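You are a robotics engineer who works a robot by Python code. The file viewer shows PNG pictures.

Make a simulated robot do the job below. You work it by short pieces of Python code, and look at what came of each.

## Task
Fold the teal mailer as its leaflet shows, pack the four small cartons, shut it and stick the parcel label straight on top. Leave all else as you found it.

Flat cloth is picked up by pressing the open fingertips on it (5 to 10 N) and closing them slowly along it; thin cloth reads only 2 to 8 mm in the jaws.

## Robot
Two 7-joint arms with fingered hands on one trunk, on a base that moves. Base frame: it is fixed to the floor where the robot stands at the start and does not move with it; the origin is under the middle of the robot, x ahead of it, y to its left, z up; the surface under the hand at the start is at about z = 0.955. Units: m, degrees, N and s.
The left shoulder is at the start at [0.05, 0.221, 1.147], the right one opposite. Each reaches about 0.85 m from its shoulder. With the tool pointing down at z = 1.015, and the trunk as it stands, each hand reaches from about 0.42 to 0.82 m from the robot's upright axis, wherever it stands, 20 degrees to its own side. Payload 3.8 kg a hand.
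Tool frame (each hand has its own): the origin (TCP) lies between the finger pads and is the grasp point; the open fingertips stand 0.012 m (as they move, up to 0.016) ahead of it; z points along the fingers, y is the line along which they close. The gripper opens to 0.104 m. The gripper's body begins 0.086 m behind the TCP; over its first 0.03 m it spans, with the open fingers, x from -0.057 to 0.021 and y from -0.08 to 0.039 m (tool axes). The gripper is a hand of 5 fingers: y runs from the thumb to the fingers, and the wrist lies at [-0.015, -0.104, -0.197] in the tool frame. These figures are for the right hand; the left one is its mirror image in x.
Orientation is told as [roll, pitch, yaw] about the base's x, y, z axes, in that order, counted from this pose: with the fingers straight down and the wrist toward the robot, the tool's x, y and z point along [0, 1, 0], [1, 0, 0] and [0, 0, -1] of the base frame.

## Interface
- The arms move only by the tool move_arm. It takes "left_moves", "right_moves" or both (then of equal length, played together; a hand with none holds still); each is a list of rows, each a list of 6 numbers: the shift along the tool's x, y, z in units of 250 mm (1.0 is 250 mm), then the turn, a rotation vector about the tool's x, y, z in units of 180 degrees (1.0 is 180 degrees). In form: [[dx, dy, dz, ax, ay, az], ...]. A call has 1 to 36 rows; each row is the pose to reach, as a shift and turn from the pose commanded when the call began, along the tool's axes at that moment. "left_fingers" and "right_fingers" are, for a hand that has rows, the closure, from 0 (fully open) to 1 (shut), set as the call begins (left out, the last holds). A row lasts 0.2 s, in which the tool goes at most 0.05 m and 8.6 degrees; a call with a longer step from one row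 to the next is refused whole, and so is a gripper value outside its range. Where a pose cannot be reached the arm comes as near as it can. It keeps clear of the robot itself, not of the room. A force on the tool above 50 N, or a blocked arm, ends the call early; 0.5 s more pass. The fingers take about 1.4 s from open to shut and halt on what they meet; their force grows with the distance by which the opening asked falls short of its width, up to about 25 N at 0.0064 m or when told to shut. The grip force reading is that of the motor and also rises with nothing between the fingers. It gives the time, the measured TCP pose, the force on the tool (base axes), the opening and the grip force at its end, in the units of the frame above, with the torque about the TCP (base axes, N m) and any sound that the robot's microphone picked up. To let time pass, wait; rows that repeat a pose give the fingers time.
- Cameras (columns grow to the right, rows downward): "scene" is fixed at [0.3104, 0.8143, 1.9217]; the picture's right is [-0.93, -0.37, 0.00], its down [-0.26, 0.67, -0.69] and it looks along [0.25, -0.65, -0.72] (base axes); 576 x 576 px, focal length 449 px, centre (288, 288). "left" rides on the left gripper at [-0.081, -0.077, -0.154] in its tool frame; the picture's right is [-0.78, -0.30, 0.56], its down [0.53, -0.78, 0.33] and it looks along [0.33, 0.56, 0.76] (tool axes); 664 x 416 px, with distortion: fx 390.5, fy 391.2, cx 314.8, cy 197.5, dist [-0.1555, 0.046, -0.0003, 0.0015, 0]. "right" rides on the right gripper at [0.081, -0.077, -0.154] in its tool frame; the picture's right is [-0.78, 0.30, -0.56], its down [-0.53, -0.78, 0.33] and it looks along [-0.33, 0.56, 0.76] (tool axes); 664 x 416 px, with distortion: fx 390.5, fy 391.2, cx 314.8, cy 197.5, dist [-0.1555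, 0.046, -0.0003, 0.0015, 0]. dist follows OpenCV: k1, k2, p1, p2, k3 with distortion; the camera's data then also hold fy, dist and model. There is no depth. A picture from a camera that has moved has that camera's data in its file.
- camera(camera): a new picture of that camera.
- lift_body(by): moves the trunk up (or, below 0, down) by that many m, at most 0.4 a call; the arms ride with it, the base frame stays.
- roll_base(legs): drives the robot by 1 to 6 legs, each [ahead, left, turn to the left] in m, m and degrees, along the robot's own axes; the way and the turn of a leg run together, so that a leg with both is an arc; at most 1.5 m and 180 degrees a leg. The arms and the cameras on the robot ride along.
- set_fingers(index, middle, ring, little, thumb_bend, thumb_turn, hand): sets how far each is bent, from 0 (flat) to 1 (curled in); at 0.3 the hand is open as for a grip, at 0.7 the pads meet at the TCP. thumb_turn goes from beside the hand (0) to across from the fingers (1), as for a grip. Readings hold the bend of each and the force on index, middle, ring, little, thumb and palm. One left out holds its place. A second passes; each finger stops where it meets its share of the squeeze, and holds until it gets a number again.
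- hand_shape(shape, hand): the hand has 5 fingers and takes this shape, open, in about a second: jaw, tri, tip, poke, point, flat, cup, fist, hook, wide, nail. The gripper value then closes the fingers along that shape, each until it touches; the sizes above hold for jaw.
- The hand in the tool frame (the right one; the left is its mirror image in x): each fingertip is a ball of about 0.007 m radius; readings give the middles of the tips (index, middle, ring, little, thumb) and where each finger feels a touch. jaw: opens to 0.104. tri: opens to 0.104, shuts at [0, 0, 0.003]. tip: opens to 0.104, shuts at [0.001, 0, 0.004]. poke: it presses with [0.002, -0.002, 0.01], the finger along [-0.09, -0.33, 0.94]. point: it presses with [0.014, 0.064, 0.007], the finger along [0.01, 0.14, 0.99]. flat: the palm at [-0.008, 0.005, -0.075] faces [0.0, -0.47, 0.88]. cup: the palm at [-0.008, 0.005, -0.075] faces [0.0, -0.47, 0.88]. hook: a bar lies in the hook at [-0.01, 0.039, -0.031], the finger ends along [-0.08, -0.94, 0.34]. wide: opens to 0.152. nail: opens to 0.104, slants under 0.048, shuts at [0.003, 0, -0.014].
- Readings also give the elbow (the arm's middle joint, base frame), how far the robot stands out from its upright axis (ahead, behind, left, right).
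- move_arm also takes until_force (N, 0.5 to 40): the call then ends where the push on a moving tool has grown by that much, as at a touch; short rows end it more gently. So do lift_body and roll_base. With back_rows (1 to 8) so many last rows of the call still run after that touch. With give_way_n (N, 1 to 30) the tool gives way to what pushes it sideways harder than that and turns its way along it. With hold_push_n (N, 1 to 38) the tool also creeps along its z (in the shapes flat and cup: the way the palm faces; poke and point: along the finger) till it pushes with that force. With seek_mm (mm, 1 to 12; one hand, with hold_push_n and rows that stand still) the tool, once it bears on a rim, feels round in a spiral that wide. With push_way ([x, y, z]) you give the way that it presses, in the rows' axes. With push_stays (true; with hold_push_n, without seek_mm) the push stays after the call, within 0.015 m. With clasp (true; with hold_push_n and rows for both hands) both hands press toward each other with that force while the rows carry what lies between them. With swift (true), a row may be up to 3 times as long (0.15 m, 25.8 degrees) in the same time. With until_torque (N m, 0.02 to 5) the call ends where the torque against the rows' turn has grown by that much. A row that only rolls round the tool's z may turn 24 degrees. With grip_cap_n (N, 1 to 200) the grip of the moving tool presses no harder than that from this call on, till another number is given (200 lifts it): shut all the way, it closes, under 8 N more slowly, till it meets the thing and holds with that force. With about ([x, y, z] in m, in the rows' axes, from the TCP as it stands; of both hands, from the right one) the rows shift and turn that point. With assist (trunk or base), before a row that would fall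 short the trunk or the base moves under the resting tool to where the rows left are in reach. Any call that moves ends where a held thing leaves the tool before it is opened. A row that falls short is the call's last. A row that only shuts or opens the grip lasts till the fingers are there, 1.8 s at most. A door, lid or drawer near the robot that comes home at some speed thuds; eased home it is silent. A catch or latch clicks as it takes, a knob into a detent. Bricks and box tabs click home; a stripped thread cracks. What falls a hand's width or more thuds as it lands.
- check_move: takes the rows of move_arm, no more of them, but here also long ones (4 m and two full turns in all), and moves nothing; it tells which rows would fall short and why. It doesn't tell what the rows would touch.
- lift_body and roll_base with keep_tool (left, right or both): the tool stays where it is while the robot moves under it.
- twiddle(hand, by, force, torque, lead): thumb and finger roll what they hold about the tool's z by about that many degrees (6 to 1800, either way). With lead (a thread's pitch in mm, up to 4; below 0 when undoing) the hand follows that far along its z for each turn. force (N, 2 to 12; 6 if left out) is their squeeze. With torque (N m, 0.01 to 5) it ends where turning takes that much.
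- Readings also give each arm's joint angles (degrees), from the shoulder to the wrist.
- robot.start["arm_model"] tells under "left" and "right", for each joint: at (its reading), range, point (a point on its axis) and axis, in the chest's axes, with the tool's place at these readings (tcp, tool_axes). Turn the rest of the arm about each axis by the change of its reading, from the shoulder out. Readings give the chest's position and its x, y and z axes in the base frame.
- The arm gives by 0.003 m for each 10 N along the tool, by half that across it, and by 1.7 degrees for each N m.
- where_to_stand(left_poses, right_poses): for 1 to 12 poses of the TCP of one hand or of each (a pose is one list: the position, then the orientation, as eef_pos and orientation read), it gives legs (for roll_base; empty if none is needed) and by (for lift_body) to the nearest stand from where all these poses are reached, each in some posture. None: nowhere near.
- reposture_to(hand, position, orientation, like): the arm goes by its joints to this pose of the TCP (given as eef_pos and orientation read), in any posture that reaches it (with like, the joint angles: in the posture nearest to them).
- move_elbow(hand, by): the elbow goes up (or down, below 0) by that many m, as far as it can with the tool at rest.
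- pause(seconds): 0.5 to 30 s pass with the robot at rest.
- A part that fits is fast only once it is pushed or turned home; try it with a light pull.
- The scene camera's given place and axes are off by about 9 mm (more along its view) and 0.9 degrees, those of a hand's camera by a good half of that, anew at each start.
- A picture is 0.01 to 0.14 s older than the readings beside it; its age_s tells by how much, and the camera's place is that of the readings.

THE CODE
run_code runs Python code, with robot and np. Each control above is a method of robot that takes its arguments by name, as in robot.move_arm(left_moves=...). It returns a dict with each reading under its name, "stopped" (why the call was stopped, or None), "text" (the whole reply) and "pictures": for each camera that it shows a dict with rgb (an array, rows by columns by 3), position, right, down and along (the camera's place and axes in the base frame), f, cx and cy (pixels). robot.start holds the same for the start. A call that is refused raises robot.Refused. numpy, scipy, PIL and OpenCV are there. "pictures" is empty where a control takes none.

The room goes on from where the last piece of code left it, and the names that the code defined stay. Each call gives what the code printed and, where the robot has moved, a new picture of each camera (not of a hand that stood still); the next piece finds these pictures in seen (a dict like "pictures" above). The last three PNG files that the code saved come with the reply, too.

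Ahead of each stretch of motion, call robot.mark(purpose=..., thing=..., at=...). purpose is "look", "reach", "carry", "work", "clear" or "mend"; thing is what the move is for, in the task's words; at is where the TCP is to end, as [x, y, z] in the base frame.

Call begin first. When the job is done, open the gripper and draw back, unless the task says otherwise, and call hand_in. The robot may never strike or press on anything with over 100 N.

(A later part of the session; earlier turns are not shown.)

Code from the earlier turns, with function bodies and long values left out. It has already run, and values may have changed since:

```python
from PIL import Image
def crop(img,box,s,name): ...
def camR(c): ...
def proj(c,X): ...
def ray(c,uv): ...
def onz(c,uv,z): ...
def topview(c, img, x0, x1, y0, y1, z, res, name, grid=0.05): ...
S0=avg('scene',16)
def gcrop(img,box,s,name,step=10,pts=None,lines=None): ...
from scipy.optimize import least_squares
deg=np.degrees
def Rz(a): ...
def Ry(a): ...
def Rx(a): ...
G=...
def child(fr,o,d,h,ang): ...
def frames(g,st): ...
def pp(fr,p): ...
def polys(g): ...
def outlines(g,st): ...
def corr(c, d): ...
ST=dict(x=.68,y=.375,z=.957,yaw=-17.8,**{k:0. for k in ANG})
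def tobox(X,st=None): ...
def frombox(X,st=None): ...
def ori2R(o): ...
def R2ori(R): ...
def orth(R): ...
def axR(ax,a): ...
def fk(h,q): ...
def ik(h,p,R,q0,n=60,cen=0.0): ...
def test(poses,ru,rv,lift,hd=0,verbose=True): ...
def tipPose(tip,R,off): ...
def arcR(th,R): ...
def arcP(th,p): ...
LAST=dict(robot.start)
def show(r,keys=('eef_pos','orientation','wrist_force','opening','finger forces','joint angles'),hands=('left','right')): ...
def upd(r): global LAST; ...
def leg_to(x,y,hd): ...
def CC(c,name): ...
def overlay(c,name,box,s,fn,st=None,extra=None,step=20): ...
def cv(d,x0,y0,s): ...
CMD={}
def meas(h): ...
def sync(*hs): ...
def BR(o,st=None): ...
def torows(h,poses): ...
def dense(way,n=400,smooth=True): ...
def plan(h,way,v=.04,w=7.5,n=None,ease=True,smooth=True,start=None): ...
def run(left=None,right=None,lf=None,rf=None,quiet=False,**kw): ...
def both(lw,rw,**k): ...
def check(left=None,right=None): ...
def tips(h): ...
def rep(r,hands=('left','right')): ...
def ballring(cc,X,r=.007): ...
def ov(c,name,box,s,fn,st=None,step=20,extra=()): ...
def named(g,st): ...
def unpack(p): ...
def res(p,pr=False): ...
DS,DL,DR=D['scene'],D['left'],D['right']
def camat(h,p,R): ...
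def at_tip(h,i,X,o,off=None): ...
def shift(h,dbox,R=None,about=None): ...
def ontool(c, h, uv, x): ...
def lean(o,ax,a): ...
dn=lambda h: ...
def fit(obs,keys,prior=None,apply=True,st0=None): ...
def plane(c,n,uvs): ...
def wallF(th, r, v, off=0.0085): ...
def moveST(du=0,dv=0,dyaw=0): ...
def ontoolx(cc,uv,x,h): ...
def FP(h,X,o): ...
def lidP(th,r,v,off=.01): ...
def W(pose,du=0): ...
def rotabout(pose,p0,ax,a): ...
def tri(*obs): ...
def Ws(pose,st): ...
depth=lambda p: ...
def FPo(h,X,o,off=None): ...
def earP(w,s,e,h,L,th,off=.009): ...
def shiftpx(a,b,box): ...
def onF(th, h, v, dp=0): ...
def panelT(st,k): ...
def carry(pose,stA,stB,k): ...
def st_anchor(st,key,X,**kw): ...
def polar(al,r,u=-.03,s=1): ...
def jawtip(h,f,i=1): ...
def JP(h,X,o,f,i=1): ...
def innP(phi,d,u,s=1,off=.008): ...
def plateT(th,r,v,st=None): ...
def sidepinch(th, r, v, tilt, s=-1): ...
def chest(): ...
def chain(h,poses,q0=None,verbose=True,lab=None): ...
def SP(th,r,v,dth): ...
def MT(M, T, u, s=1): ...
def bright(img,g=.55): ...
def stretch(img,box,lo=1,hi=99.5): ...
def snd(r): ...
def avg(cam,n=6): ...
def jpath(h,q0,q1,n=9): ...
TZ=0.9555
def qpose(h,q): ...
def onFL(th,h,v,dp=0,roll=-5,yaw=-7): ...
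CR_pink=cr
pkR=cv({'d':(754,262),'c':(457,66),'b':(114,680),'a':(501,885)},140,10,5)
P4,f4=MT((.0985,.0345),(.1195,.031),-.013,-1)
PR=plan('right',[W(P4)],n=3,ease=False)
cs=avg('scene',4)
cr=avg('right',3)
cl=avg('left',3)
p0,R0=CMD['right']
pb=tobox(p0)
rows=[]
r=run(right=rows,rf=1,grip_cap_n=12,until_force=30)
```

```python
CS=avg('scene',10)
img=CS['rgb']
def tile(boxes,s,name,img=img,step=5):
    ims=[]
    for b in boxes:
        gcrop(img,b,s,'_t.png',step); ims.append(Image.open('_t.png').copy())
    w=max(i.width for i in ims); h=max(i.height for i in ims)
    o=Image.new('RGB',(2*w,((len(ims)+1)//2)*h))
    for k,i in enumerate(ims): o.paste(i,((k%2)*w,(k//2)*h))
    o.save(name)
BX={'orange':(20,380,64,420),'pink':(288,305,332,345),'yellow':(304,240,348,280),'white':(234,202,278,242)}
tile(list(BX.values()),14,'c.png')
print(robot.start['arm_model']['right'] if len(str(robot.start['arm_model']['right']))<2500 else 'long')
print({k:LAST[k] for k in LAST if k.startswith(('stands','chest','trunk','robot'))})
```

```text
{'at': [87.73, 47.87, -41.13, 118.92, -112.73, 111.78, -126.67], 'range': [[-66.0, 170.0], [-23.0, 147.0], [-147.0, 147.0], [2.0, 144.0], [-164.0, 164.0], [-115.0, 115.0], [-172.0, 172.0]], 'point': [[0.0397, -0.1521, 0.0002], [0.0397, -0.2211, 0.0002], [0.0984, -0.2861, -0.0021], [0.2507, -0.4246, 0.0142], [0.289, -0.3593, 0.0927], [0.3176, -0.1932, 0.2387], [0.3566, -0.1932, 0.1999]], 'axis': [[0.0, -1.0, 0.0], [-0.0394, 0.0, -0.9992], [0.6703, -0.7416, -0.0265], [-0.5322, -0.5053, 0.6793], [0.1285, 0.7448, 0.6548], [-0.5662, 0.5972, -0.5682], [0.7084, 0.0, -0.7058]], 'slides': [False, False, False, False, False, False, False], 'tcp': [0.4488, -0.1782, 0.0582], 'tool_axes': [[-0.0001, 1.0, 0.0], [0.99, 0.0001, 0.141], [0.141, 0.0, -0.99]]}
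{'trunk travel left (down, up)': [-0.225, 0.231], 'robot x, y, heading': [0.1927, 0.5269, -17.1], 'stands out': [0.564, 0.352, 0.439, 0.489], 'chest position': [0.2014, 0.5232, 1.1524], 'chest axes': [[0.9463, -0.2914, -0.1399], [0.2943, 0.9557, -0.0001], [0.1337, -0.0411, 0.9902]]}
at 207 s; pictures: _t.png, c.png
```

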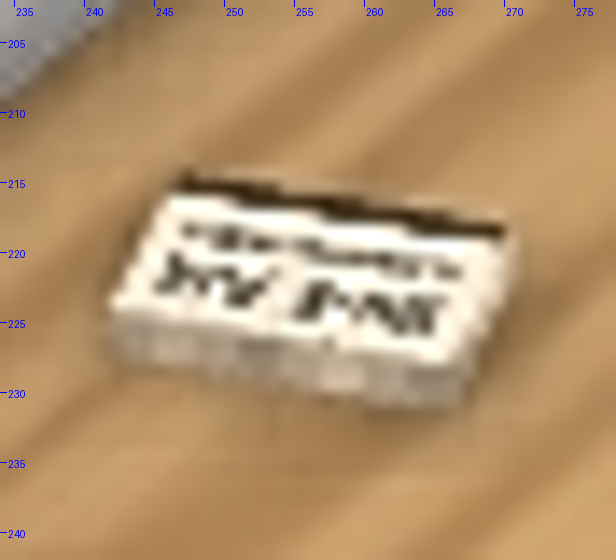

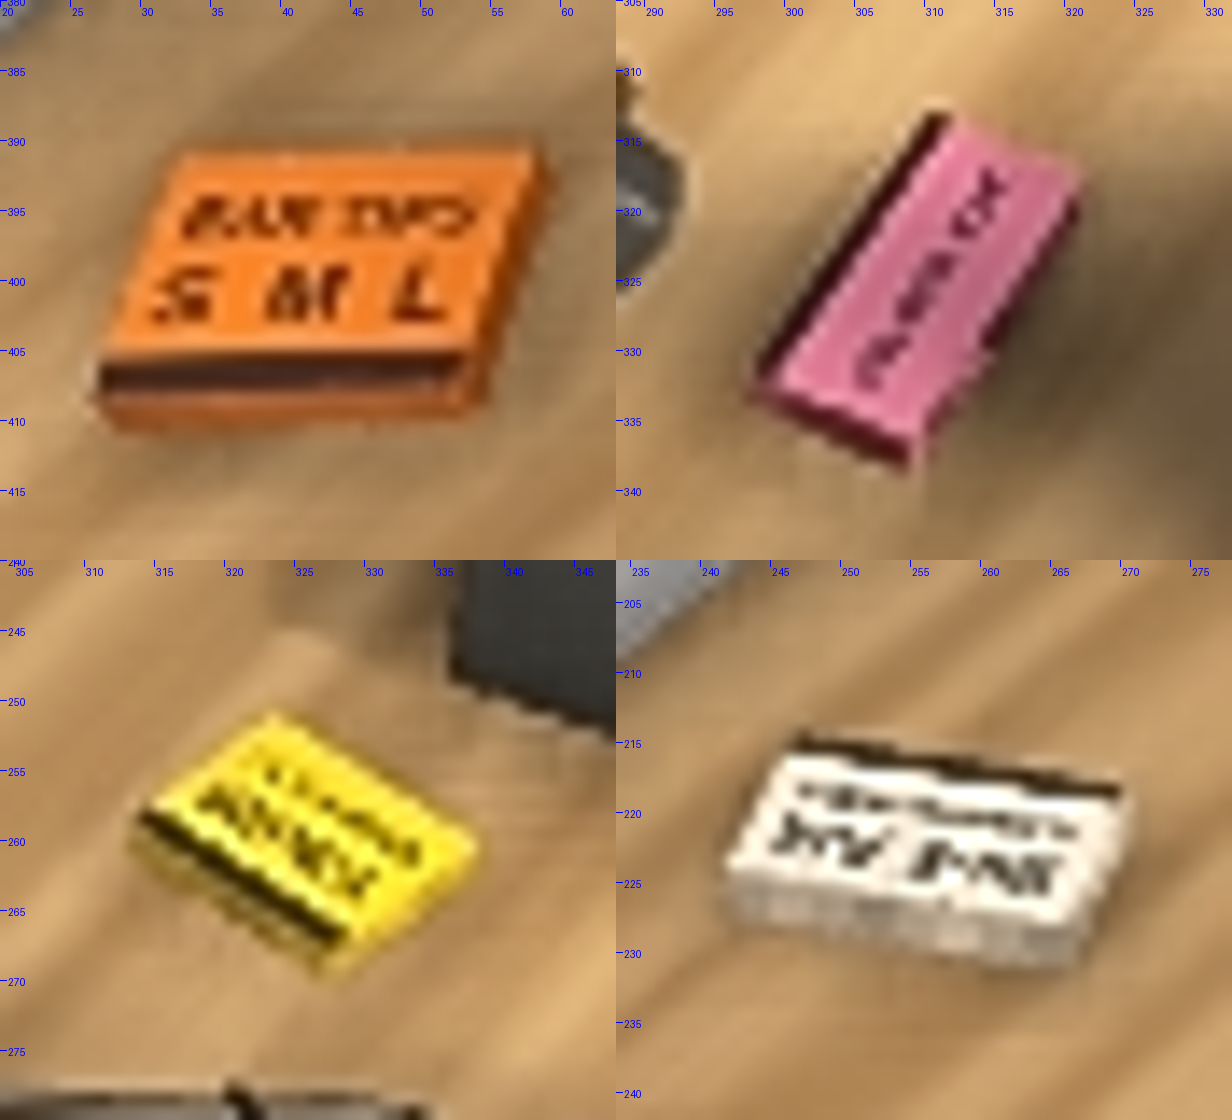

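```python
def cub(p):
    x,y,yaw,L,Wd,H=p; R=Rz(yaw); c=[(1,1),(1,-1),(-1,-1),(-1,1)]
    return np.array([[x,y,TZ+H*k]+R@np.array([a*L/2,b*Wd/2,0]) for k in (1,0) for a,b in c])
def cublines(c,p):
    P=proj(c,cub(p)); return [P[[0,1,2,3,0]],P[[4,5,6,7,4]]]+[P[[i,i+4]] for i in range(4)]
def fitcub(obs,p0,sig=(1,1,300,.03,.03,.01)):
    # obs: (cam name, picture, top pixels, bottom pixels, sigma)
    def res(p):
        r=[]
        for n,c,top,bot,s in obs:
            P=proj(CC(c,n),cub(p))
            for q,PP in [(q,P[:4]) for q in top]+[(q,P[4:]) for q in bot]:
                d=PP-np.array(q); r+=list(d[np.argmin(np.linalg.norm(d,axis=1))]/s)
        return np.r_[r,(np.array(p)-p0)/np.array(sig)]
    s=least_squares(res,p0,x_scale=[.001,.001,1,.001,.001,.001]); return s.x,np.sqrt(np.mean(s.fun**2))
def px(l,o,off=(0,0),s=14): return [(o[0]+(a-off[0])/s,o[1]+(b-off[1])/s) for a,b in l]
OBS={'orange':(px([(177,152),(541,143),(465,385),(93,393)],(20,380)),px([(113,432),(481,418),(556,180)],(20,380))),
'pink':(px([(932,108),(1085,170),(912,445),(748,380)],(288,305),(616,0)),px([(910,472),(1080,205)],(288,305),(616,0))),
'yellow':(px([(273,708),(486,843),(345,950),(133,818)],(304,240),(0,560)),px([(128,860),(330,985)],(304,240),(0,560))),
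'white':(px([(790,732),(1135,785),(1070,925),(725,865)],(234,202),(616,560)),px([(728,925),(1070,975)],(234,202),(616,560)))}
CART={}
for k,(t,b) in OBS.items():
    X=onz(CC(CS,'scene'),t,TZ+.018); c=X.mean(0); e=[X[1]-X[0],X[2]-X[1]]; e.sort(key=lambda v:-np.linalg.norm(v))
    p0=[c[0],c[1],deg(np.arctan2(e[0][1],e[0][0])),np.linalg.norm(e[0]),np.linalg.norm(e[1]),.018]
    p,rms=fitcub([('scene',CS,t,b,.5)],p0); CART[k]=p
    print(k,p.round(4),'rms %.2f'%rms,'box',tobox([p[0],p[1],TZ]).round(3),'long-axis yaw in box %.1f'%((p[2]-ST['yaw']+90)%180-90))
print(pkR)
```

```text
orange [ 1.029100e+00  5.249000e-01 -1.557103e+02  6.010000e-02  4.500000e-02
  1.120000e-02] rms 0.48 box [ 0.285  0.245 -0.002] long-axis yaw in box 42.1
pink [5.2010e-01 7.5400e-02 8.3099e+01 7.7100e-02 3.4200e-02 9.6000e-03] rms 0.33 box [-0.062 -0.339 -0.002] long-axis yaw in box -79.1
yellow [ 5.59600e-01 -1.87300e-01  1.57893e+02  6.10000e-02  4.94000e-02
  1.22000e-02] rms 0.40 box [ 0.056 -0.577 -0.002] long-axis yaw in box -4.3
white [ 8.360000e-01 -2.736000e-01 -1.720946e+02  8.640000e-02  5.500000e-02
  1.670000e-02] rms 0.26 box [ 0.346 -0.575 -0.002] long-axis yaw in box 25.7
{'d': (290.8, 62.4), 'c': (231.4, 23.2), 'b': (162.8, 146.0), 'a': (240.2, 187.0)}
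at 207 s; pictures: none, as the robot has not moved
```

```python
bot=[(140+87/5,10+733/5),(140+456/5,10+923/5)]
gcrop(CR_pink['rgb'],(140,10,310,210),5,'a.png',20,lines=cublines(CC(CR_pink,'right'),CART['pink']))
print(CC(CR_pink,'right')['position'])
p,rms=fitcub([('scene',CS,*OBS['pink'],.5),('right',CR_pink,list(pkR.values()),bot,1.5)],CART['pink']); print(p.round(4),rms)
gcrop(CR_pink['rgb'],(140,10,310,210),5,'b.png',20,lines=cublines(CC(CR_pink,'right'),p))
CL=avg('left',5)
gcrop(CL['rgb'],(40,140,120,190),12,'c.png',10,lines=cublines(CC(CL,'left'),CART['orange']))
print(DS,DL,DR)
```

```text
[ 0.49136927 -0.02743725  1.10765182]
[5.22500e-01 7.63000e-02 8.26771e+01 7.48000e-02 3.45000e-02 1.09000e-02] 1.034326920250426
[ 0.00253846  0.00133365 -0.00411905 -0.58489765  0.59901846 -0.45391974] [ 0.00282768  0.00324367 -0.00677613  0.41016732 -0.47769666  0.45152799] [0.00369719 0.00054485 0.0114811  0.02961577 0.04310853 0.01021479]
at 207 s; pictures: a.png, b.png, c.png
```

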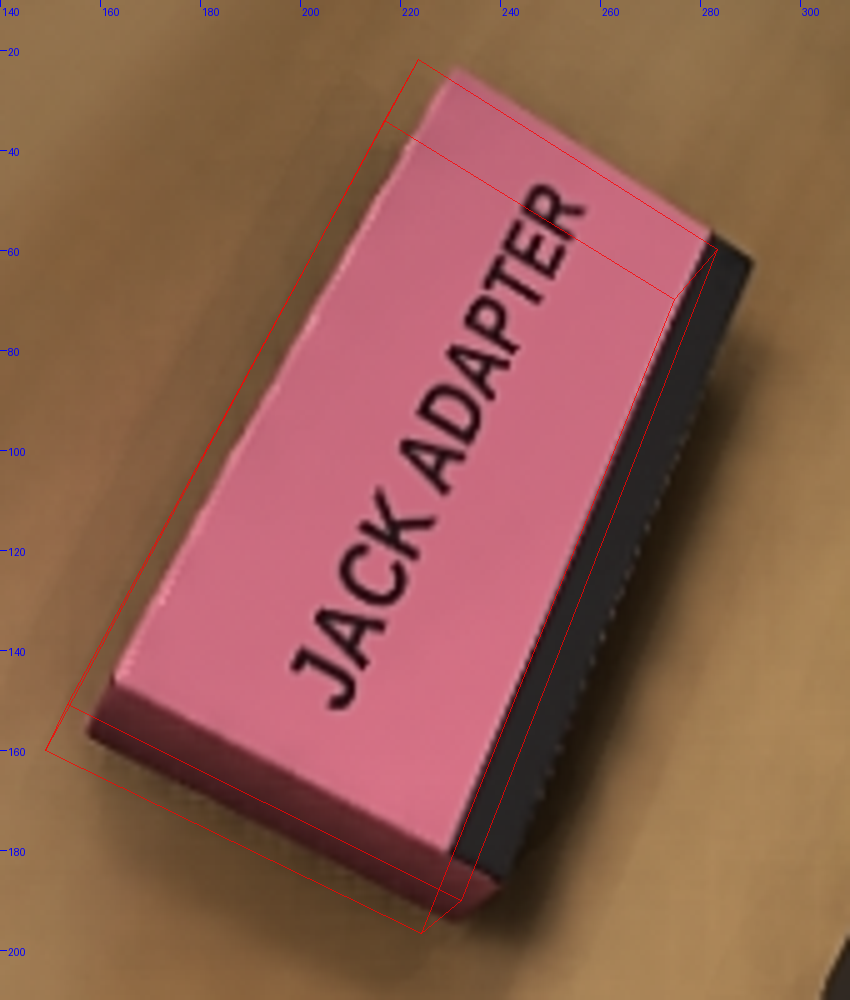

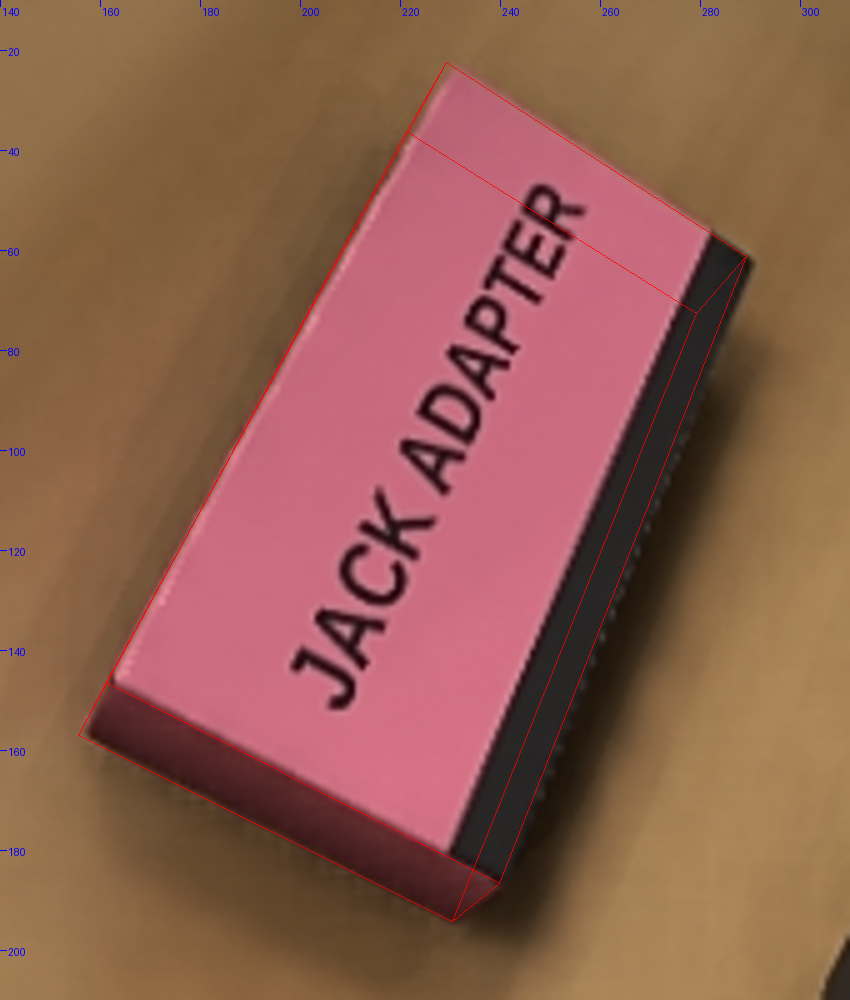

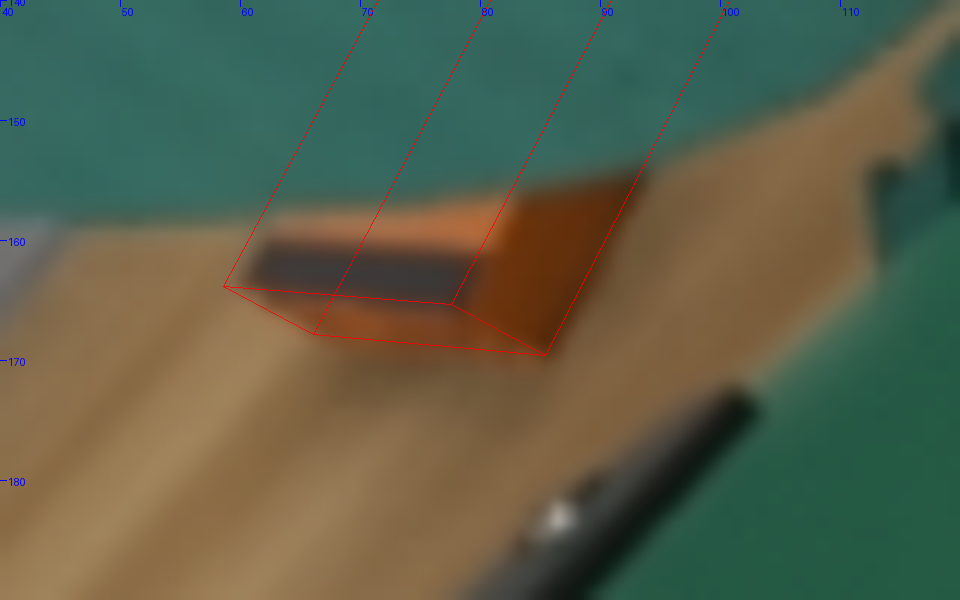

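```python
CART['pink']=p
def pose6(P): return [float(x) for x in np.r_[P[0],R2ori(P[1])]]
def gp(k,yawb,z=.0165,dx=0,h='right',roll=0):
    c=CART[k]; R=BR((roll,0,yawb)); return (np.array([c[0],c[1],TZ+z])+R@np.array([dx,0,0]),R)
for nm,kw in [('orange',dict(left_poses=[pose6(gp('orange',-48))])),('white',dict(right_poses=[pose6(gp('white',25.7))])),('whiteL',dict(left_poses=[pose6(gp('white',-64.3))])),('yellow',dict(right_poses=[pose6(gp('yellow',-4.3))])),('yellow86',dict(right_poses=[pose6(gp('yellow',85.7))]))]:
    print(nm,robot.where_to_stand(**kw)['text'][:300])
cc=CC(CS,'scene')
print('stool foot',tobox(onz(cc,(298.5,486),0)).round(3),'shelf foot',tobox(onz(cc,(291,510),0)).round(3))
print('robot',tobox([*LAST['robot x, y, heading'][:2],1]).round(3))
print('edge',tobox([[.483,.297,TZ],[.571,.72,TZ],[.32,-.52,TZ]]).round(3))
gcrop(bright(S0['rgb'] if isinstance(S0,dict) else S0,.7),(230,250,576,576),3,'a.png',20)
gcrop(bright(CS['rgb'],.7),(230,250,576,576),3,'b.png',20)
```

```text
orange legs: [[0.075, 0.075, 0.0], [0.0, 0.0, -15.0]]
by: -0.1
white legs: [[0.075, -0.45, 0.0], [0.0, 0.0, 60.0]]
by: 0.0
whiteL legs: [[0.075, -0.45, 0.0], [0.0, 0.0, -60.0]]
by: -0.1
yellow legs: [[0.075, 0.0, 0.0]]
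by: 0.0
yellow86 legs: [[0.075, -0.3, 0.0]]
by: 0.0
stool foot [[-0.114 -0.271 -0.957]] shelf foot [[-0.149 -0.178 -0.957]]
robot [-0.512 -0.01   0.043]
edge [[-0.165 -0.14  -0.002]
 [-0.211  0.29  -0.002]
 [-0.07  -0.967 -0.002]]
at 207 s; pictures: scene, a.png, b.png
```

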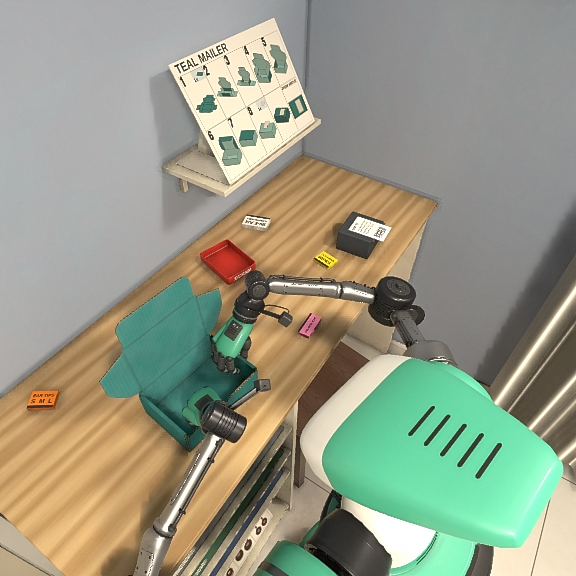

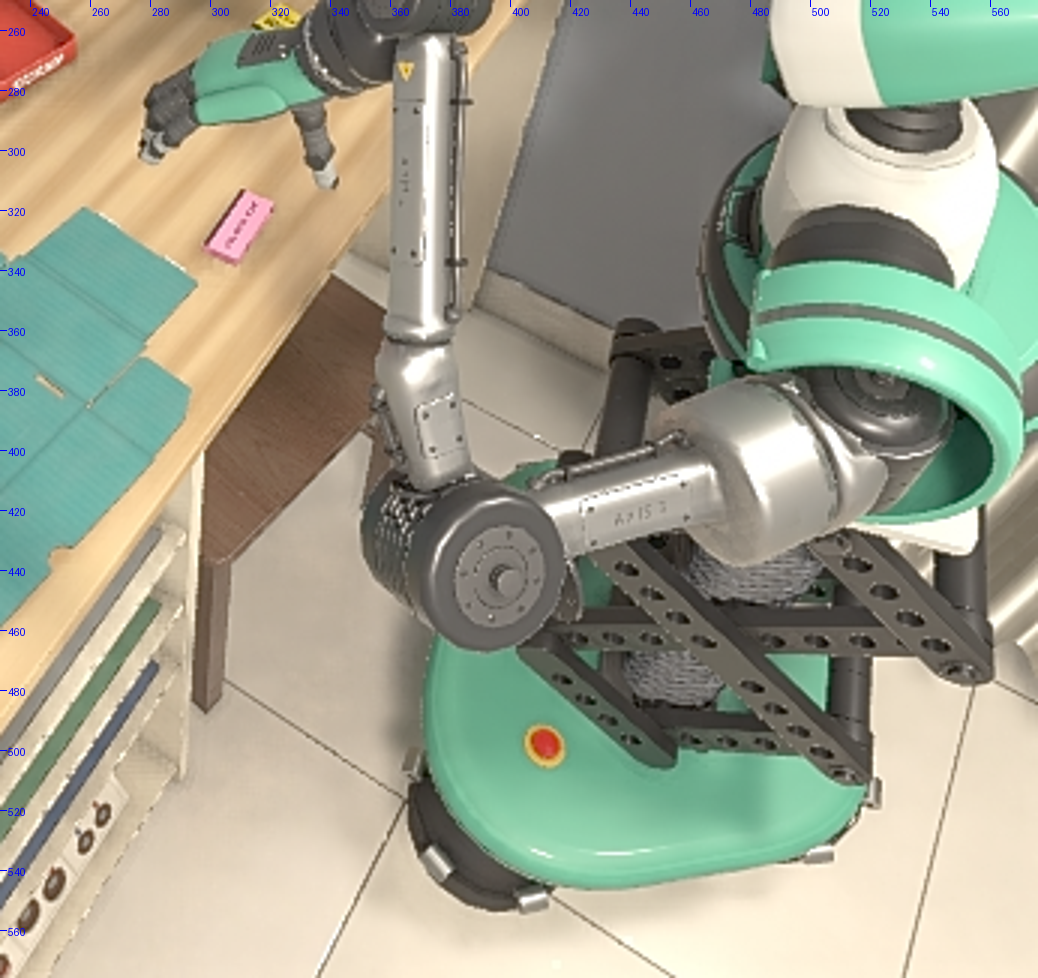

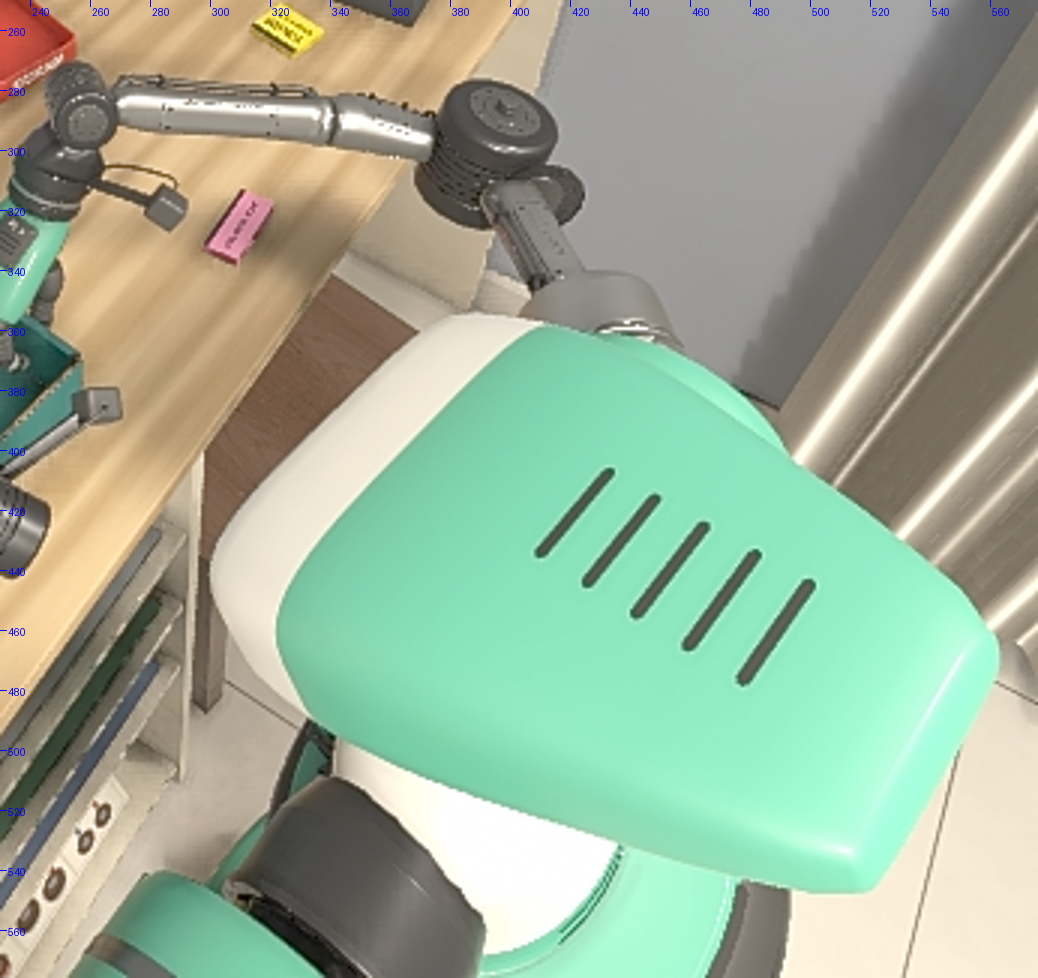

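```python
S0c=CC(S0,'scene') if isinstance(S0,dict) else cc
print('base outline',onz(cc,[(367,522),(376,542),(395,552),(410,551),(366,503),(523,514)],.08).round(3)[:,:2], onz(cc,[(372,480),(385,522),(420,545),(500,530)],.3).round(3)[:,:2])
def standT(u,v,hd):
    # pose mapping: what a pose looks like from the present stand, were the robot at (u,v,hd) in the box frame
    x0,y0,h0=LAST['robot x, y, heading']; X=frombox([u,v,0]); h=ST['yaw']+hd
    R=Rz(h0-h); return lambda P:(R@(P[0]-np.array([X[0],X[1],0]))+np.array([x0,y0,0]),R@P[1])
def trial(h,way,stand=None,q0=None,start=None,verbose=100,**k):
    T=standT(*stand) if stand else (lambda P:P)
    ps=plan(h,[T(P) for P in way],start=(T(start) if start else None),**k)
    w,qs=chain(h,ps,q0=q0,verbose=verbose); return w,qs
def up(P,dz): return (P[0]+np.array([0,0,dz]),P[1])
for st in [None,(-.46,0,0),(-.44,0,5),(-.46,0,-10),(-.46,0.03,-10)]:
    for roll in (0,):
        O=gp('orange',-48,roll=roll)
        w,qs=trial('left',[W(([-.07,.03,.12],ori2R((0,0,-15)))),W(([0,.22,.12],ori2R((0,0,-35)))),up(O,.05),O],stand=st,verbose=0)
        print(st,roll,'left worst %.4f'%w,qs[-1].round(0))
for st in [None,(-.46,0,0),(-.44,0,5),(-.46,0,-10)]:
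    P=gp('pink',10.5); Y=gp('yellow',-4.3)
    w,qs=trial('right',[W(([-.01,-.11,.11],ori2R((0,0,90)))),W(([-.05,-.25,.11],ori2R((0,0,45)))),up(P,.05),P],stand=st,verbose=0); print(st,'pink %.4f'%w,qs[-1].round(0))
    w,qs=trial('right',[W(([-.01,-.11,.11],ori2R((0,0,90)))),W(([-.05,-.25,.11],ori2R((0,0,45)))),up(Y,.05),Y],stand=st,verbose=0); print(st,'yellow %.4f'%w,qs[-1].round(0))
    Y=gp('yellow',85.7)
    w,qs=trial('right',[W(([-.01,-.11,.11],ori2R((0,0,90)))),up(Y,.05),Y],stand=st,verbose=0); print(st,'yellow86 %.4f'%w,qs[-1].round(0))
```

```text
base outline [[ 0.196  0.212]
 [ 0.148  0.266]
 [ 0.075  0.273]
 [ 0.025  0.249]
 [ 0.217  0.147]
 [-0.357 -0.038]] [[ 0.227  0.144]
 [ 0.153  0.262]
 [ 0.032  0.288]
 [-0.208  0.145]]
None 0 left worst 0.0837 [ 98.   9. -60.   3.  90. -70. -62.]
(-0.46, 0, 0) 0 left worst 0.0258 [ 98.  12. -58.   6.  89. -72. -60.]
(-0.44, 0, 5) 0 left worst 0.0265 [ 99.   5. -57.   2.  88. -72. -61.]
(-0.46, 0, -10) 0 left worst 0.0000 [ 90.  36. -55.  32.  87. -74. -48.]
(-0.46, 0.03, -10) 0 left worst 0.0000 [ 89.  36. -56.  37.  87. -73. -43.]
None pink 0.0000 [ 72.  95. -61. 127.  78. -57.  27.]
None yellow 0.0000 [ 75.  77. -57.  70.  84. -61.  -4.]
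None yellow86 0.0763 [  88.   50.  -28.   26.   67. -115. -110.]
(-0.46, 0, 0) pink 0.0000 [ 72. 107. -62. 135.  82. -52.  25.]
(-0.46, 0, 0) yellow 0.0000 [ 68.  87. -55.  80.  90. -58.  -4.]
(-0.46, 0, 0) yellow86 0.0428 [ 103.   45.  -46.    2.   71. -114. -123.]
(-0.44, 0, 5) pink 0.0000 [ 83. 120. -74. 141.  85. -51.  21.]
(-0.44, 0, 5) yellow 0.0000 [ 77. 101. -69.  87.  97. -53.  -5.]
(-0.44, 0, 5) yellow86 0.0232 [ 104.   53.  -68.    2.   93. -115. -124.]
(-0.46, 0, -10) pink 0.0000 [ 76.  86. -63. 128.  77. -61.  25.]
(-0.46, 0, -10) yellow 0.0000 [ 80.  68. -60.  72.  82. -63.  -5.]
(-0.46, 0, -10) yellow86 0.0706 [ 102.   33.  -46.    3.   72. -113. -120.]
at 207 s; pictures: none, as the robot has not moved
```

```python
def lin(a,b,ra,rb,n): return [np.r_[np.array(a)*(1-t)+np.array(b)*t,ra*(1-t)+rb*t] for t in np.linspace(0,1,n)]
def handS(h,f):
    S=[];N=[]
    bulge=.004*4*f*(1-f)
    tipsF=[(0.006,0.059-.052*f,0.0035+bulge),(-0.011,0.059-.052*f,0.004+bulge),(-0.0275,0.06-.052*f,bulge),(-0.0425,0.057-.047*f,-.019+.007*f+bulge)]
    for i,(t,xm) in enumerate(zip(tipsF,(0.013,-.008,-.029,-.048))):
        m=np.array([xm,0.024,-.068-(.008 if i==3 else 0)]); t=np.array(t)
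        pip=np.array([(xm+t[0])/2,0.055-.023*f,-.036+.01*f-(.014 if i==3 else 0)])
        s=lin(m,pip,.011,.0095,4)+lin(pip,t,.0095,.007,5)[1:]; S+=s; N+=['f%d'%i]*(len(s)-1)+['tip%d'%i]
    t=np.array([0,-.06+.052*f,.0025+bulge]); m=np.array([0.002,-.052+.018*f,-.05])
    s=lin([0,-.035,-.105],m,.019,.016,4)+lin(m,t,.012,.0075,7)[1:]; S+=s; N+=['th']*(len(s)-1)+['tip4']
    for x0,x1 in ((.007,-.003),(-.017,-.015),(-.041,-.027)):
        s=lin([x0,.017,-.078],[x1,-.055,-.13],.017,.022,5); S+=s; N+=['palm']*5
    s=lin([-.015,-.06,-.14],[-.015,-.104,-.197],.036,.04,4); S+=s; N+=['wrist']*4
    s=lin([0.02,-.09,-.175],[.088,-.088,-.169],.008,.008,5)+[np.array([.085,-.084,-.163,.021])]; S+=s; N+=['cam']*6
    S=np.array(S)
    if h=='left': S[:,0]*=-1
    return S,N
def handW(h,P,f):
    S,N=handS(h,f); return P[0]+S[:,:3]@P[1].T,S[:,3],N
def ring(c,X,r):
    d=X-c['position']; d/=np.linalg.norm(d); a=np.cross(d,[0.1,0.2,1]); a/=np.linalg.norm(a); b=np.cross(d,a)
    return proj(c,[X+r*(np.cos(t)*a+np.sin(t)*b) for t in np.linspace(0,2*np.pi,17)])
CS=avg('scene',4);CR=avg('right',2);CL=avg('left',2)
def showhand(c,n,box,s,fn,fs):
    cc=CC(c,n); L=[]
    for h,f in fs.items():
        X,r,N=handW(h,meas(h),f); L+=[ring(cc,x,rr) for x,rr,nn in zip(X,r,N) if not(h==n and nn in('cam','wrist'))]
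    gcrop(bright(c['rgb'],.7),box,s,fn,50,lines=L)
fs={'left':.97,'right':.87}
showhand(CS,'scene',(170,250,320,460),5,'a.png',fs); showhand(CR,'right',(0,0,664,416),2,'b.png',fs)
gcrop(bright(CS['rgb'],.7),(95,270,235,410),8,'c.png',10)
```

```text
at 207 s; pictures: a.png, b.png, c.png
```

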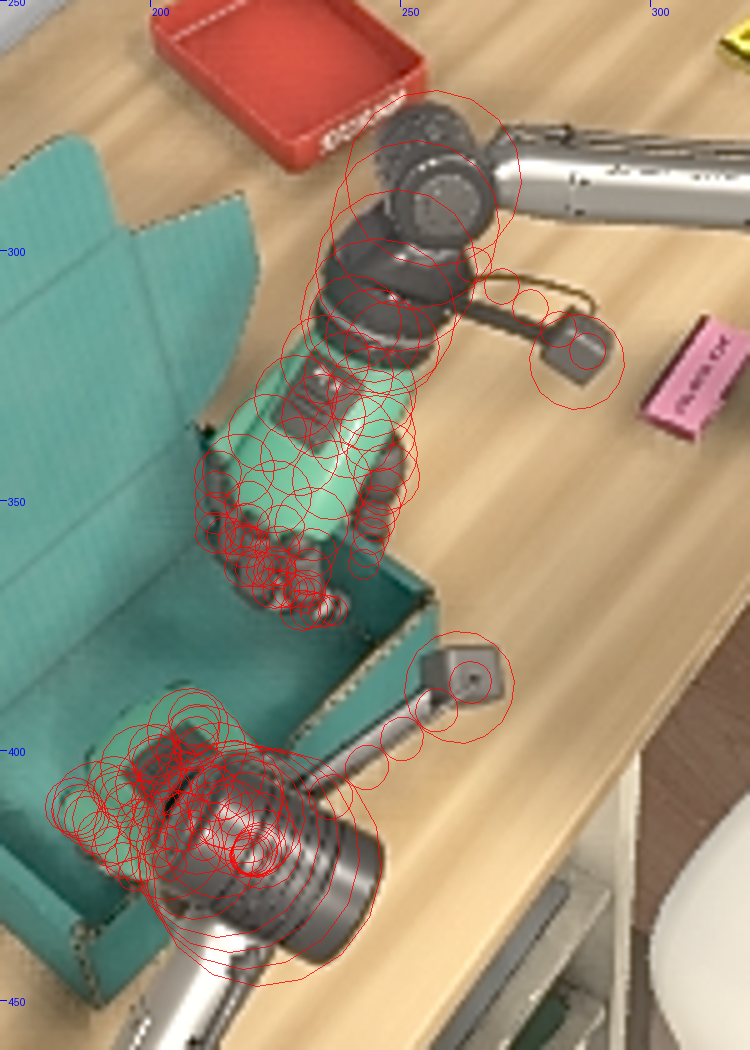

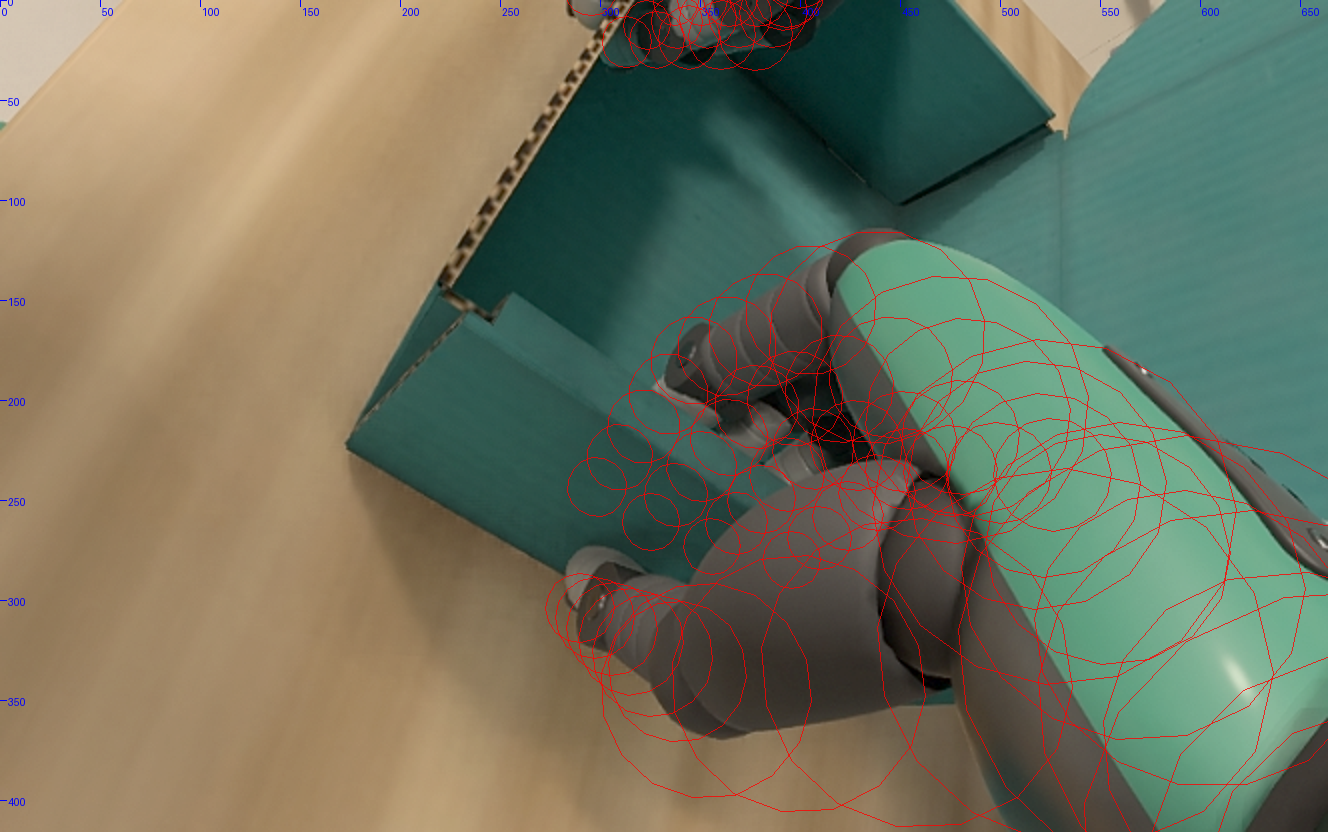

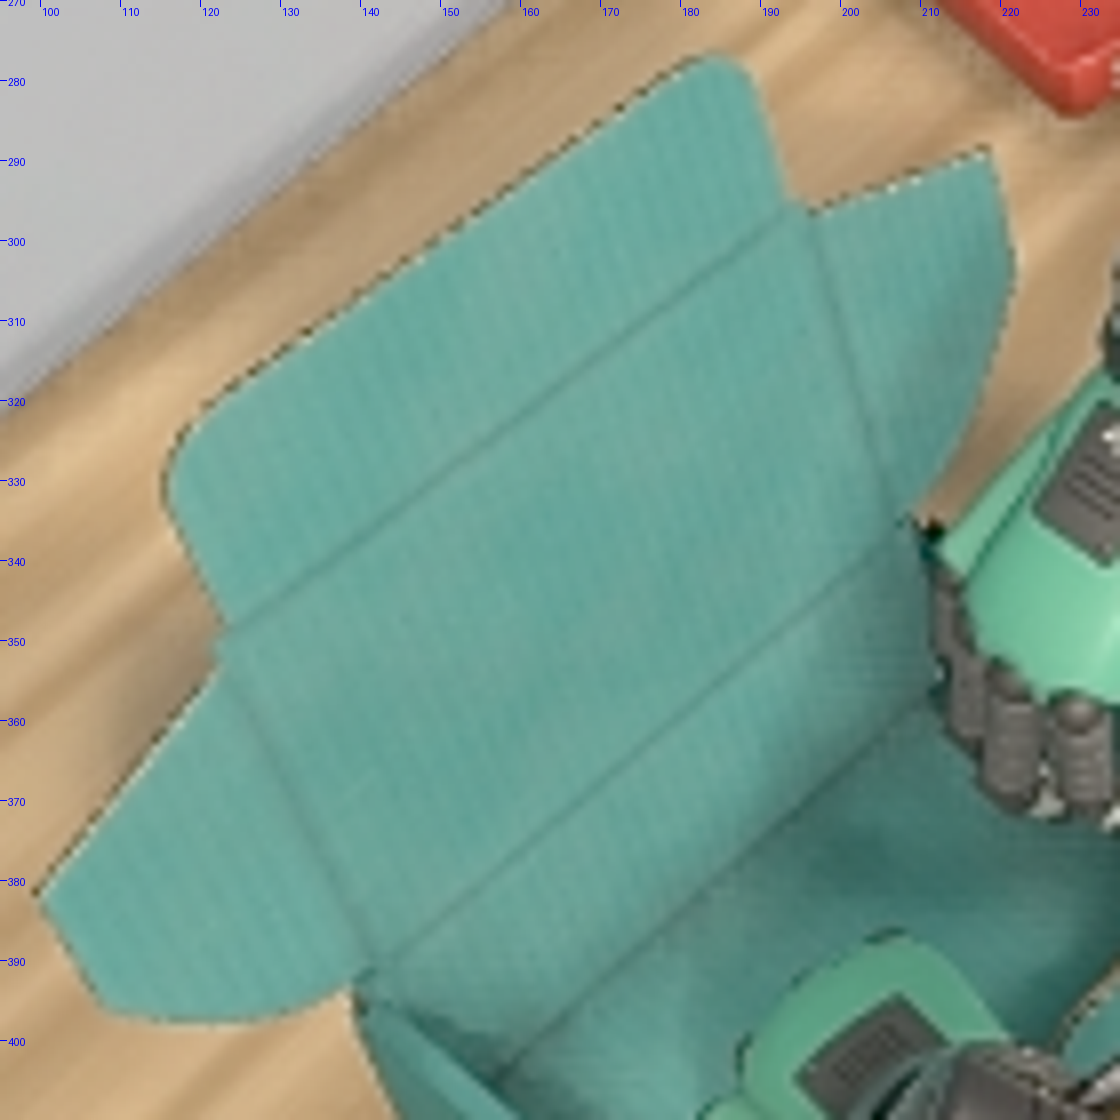

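```python
def polys(st):
    f=frames(G,st); g=G; P={}
    rect=lambda a0,a1,b:[(a0,-b),(a1,-b),(a1,b),(a0,b)]
    P['base']=rect(-g['a'],g['a'],g['b']); P['F']=rect(0,g['hf'],g['be']); P['B']=rect(0,g['hb'],g['be']); P['lid']=rect(0,g['ll'],g['bl'])
    P['T']=[(0,-g['bt']),(g['ht']-.018,-g['bt']),(g['ht']-.005,-g['bt']+.005),(g['ht'],-g['bt']+.018),(g['ht'],g['bt']-.018),(g['ht']-.005,g['bt']-.005),(g['ht']-.018,g['bt']),(0,g['bt'])]
    for s in 'LR':
        P['o'+s]=rect(0,g['ho'],g['ao']); P['s'+s]=rect(0,g['ws'],g['ai']); P['i'+s]=rect(0,g['hi'],g['ai']); P['d'+s]=DUST
    return {k:(f[k],np.array(v)) for k,v in P.items()}
DUST=[(0,.004),(.012,.008),(.03,.019),(.05,.04),(G['dh'],G['d2']),(G['dh'],G['d1']),(0,.14)]
def pdist(X,fr,poly):
    O,e1,e2,n=fr; D=X-O; q=np.stack([D@e1,D@e2],1); h=D@n
    a=poly; b=np.roll(poly,-1,0); e=b-a
    t=np.clip(((q[:,None]-a)*e).sum(-1)/(e*e).sum(-1),0,1); d=np.linalg.norm(q[:,None]-a-t[...,None]*e,axis=-1).min(1)
    cr=e[None,:,0]*(q[:,None,1]-a[None,:,1])-e[None,:,1]*(q[:,None,0]-a[None,:,0]); ins=(cr>=0).all(1)|(cr<=0).all(1)
    return np.sqrt(np.where(ins,0,d)**2+h*h)
def clr(h,P,f,st=None,skip=(),top=3,lim=.015):
    X,r,N=handW(h,P,f); out={}
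    for k,(fr,poly) in polys(st or ST).items():
        d=pdist(X,fr,poly)-r-.0009
        for di,n in zip(d,N):
            if di<lim and (k,n) not in skip and k not in skip and di<out.get((k,n),1): out[(k,n)]=di
    d=X[:,2]-r-TZ; i=np.argmin(d)
    if d[i]<lim: out[('table',N[i])]=d[i]
    return [(k[0]+':'+k[1],round(float(v)*1000)) for k,v in sorted(out.items(),key=lambda t:t[1])[:top]]
def hh(PL,fL,PR,fR):
    A,ra,_=handW('left',PL,fL); B,rb,_=handW('right',PR,fR)
    return float((np.linalg.norm(A[:,None]-B[None],axis=-1)-ra[:,None]-rb[None]).min())
def scan(h,ps,f,st=None,**k):
    for i,P in enumerate(ps):
        c=clr(h,P,f[i] if hasattr(f,'__len__') else f,st[i] if isinstance(st,list) else st,**k)
        if c: print('   ',h,i,tobox(P[0]).round(3),c)
def Bp(X,o): return W((np.array(X,float),ori2R(o)))
def relB(P): return tobox(P[0]),R2ori(Rz(-ST['yaw'])@P[1])
SA=(-.47,.04,-10); TA=standT(*SA)
sync('right','left')
lp,lo=relB(CMD['left']); rp,ro=relB(CMD['right']); print(lp,lo,rp,ro)
PK=gp('pink',10.5,dx=.006); OR=gp('orange',-48,dx=-.005)
L0=[Bp(lp+[0,0,.001],lo),Bp(lp+[0,0,.005],lo)]; R0_=[Bp(rp+[0,0,.001],ro),Bp(rp+[0,0,.005],ro)]
Lw=[Bp(lp+[0,0,.04],lo),Bp([-.075,.04,.115],(-4,0,-15)),Bp([-.07,.17,.125],(0,0,-28)),TA(Bp([.03,.30,.10],(0,0,-42)))]
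Rw=[Bp(rp+[0,0,.045],ro),Bp([-.016,-.12,.11],(0,0,88)),Bp([-.04,-.22,.115],(0,0,55)),TA(up(PK,.075))]
n=max(len(plan('left',Lw,start=L0[-1],v=.045,w=8)),len(plan('right',Rw,start=R0_[-1],v=.045,w=8)))
Lp=L0+plan('left',Lw,start=L0[-1],n=n,v=.045,w=8); Rp=R0_+plan('right',Rw,start=R0_[-1],n=n,v=.045,w=8)
print(n); scan('left',Lp,.37); scan('right',Rp,.42); print(min(hh(a,.37,b,.42) for a,b in zip(Lp,Rp)))
check(Lp,Rp); X=frombox([SA[0],SA[1],0]); print(leg_to(X[0],X[1],ST['yaw']+SA[2]))
```

```text
[-0.0769904   0.02534254  0.0380181 ] [-7.2        -1.7        -9.05761029] [-0.01403632 -0.11018692  0.0254181 ] [-0.2         2.7        89.94238971]
12
    right 0 [-0.014 -0.11   0.026] [('base:tip1', 9), ('base:tip0', 9), ('table:tip1', 12)]
    right 1 [-0.014 -0.11   0.03 ] [('base:tip1', 13), ('base:tip0', 13)]
0.058609584011197084
check: every row is in reach
left fingertips at the last pose, as now bent (base frame): [[0.72, 0.713, 1.053], [0.732, 0.726, 1.054], [0.742, 0.739, 1.057], [0.755, 0.747, 1.069], [0.716, 0.727, 1.054]]
right fingertips at the last pose, as now bent (base frame): [[0.565, 0.113, 1.039], [0.567, 0.097, 1.04], [0.568, 0.081, 1.043], [0.568, 0.066, 1.054], [0.545, 0.107, 1.041]]
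[0.0380050122813003, 0.052968944972648375, -10.74238970597952]
at 207 s; pictures: scene
```

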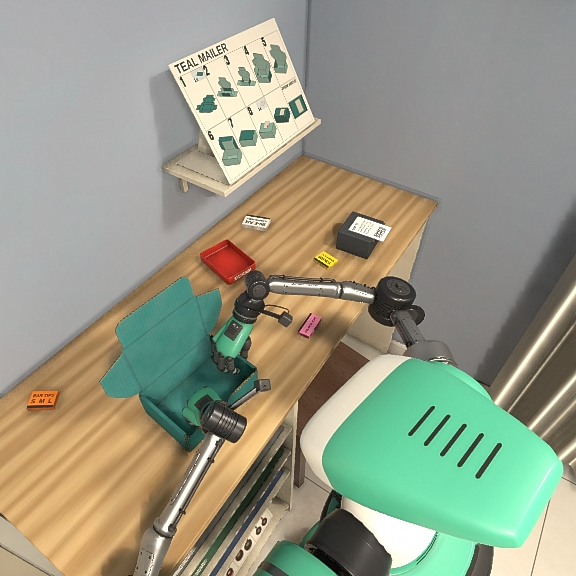

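```python
CMD['right']=rows[-1]
R0_=[Bp(rp+[0,0,-.002],ro),Bp(rp+[0,0,.004],ro)]
Rp=R0_+plan('right',Rw,start=R0_[-1],n=n,v=.045,w=8)
robot.mark(purpose='clear',thing='teal mailer',at=[float(x) for x in Rp[-1][0]])
r=run(Lp,Rp,lf=.37,rf=.42,grip_cap_n=12); snd(r); sync()
ST.update(oL=90,eFL=90,eBL=90,iR=90)
robot.mark(purpose='reach',thing='small cartons',at=[float(x) for x in up(PK,.075)[0]])
r=upd(robot.roll_base(legs=[leg_to(X[0],X[1],ST['yaw']+SA[2])])); sync(); rep(r); print(LAST['robot x, y, heading'],X)
```

```text
t 210.4 stopped: None ["left joints allow a turn about the tool's z of: [90.0, -80.0]", "right joints allow a turn about the tool's z of: [160.0, -170.0]"]
  left box [-0.0696  0.3371  0.1018] ori [ -0.   -0.1 -31.4] err [-0.2 -1.9  1.8] F [-0.6 -0.4 -0.3] ff [0.0, 0.0, 0.1, 0.1, 0.0, 0.0] open 0.0648 q [47.3, 94.3, -22.6, 114.9, 105.7, -66.8, -8.8]
     idx [-0.0381  0.3108  0.0979] mid [-0.0293  0.3249  0.0987] thumb [-0.1043  0.3584  0.0987]
  right box [-0.0414 -0.2985  0.0898] ori [ 0.2  0.  21.2] err [-0.2  0.   0.1] F [-0.1 -0.1 -0.6] ff [0.1, 0.0, 0.1, 0.1, 0.0, 0.0] open 0.0581 q [89.6, 84.9, -64.0, 120.3, 88.4, -69.8, 16.4]
     idx [-0.0086 -0.2792  0.0855] mid [-0.0031 -0.2958  0.0868] thumb [-0.077  -0.3112  0.087 ]
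['time_s: 210.4']
t 211.9 stopped: None []
  left box [0.033  0.2983 0.1005] ori [ -0.1  -0.2 -42.3] err [0. 0. 0.] F [ 0.3  0.1 -0.8] ff [0.0, 0.0, 0.0, 0.0, 0.0, 0.1] open 0.0648 q [47.3, 94.4, -22.7, 114.9, 105.8, -66.7, -8.8]
     idx [0.0589 0.2664 0.0967] mid [0.0702 0.2787 0.0974] thumb [0.0029 0.3258 0.0974]
  right box [-0.0601 -0.3344  0.0907] ori [ 0.3  0.1 10.3] err [0. 0. 0.] F [ 1.6  0.6 -0.9] ff [0.0, 0.0, 0.0, 0.0, 0.1, 0.0] open 0.0581 q [89.6, 84.9, -64.0, 120.3, 88.4, -69.8, 16.4]
     idx [-0.0242 -0.3216  0.0864] mid [-0.0219 -0.3389  0.0876] thumb [-0.0974 -0.34    0.088 ]
[0.25, 0.5594, -28.0] [0.24798404 0.56127048 0.9572819 ]
at 212 s; pictures: scene, right, left
```

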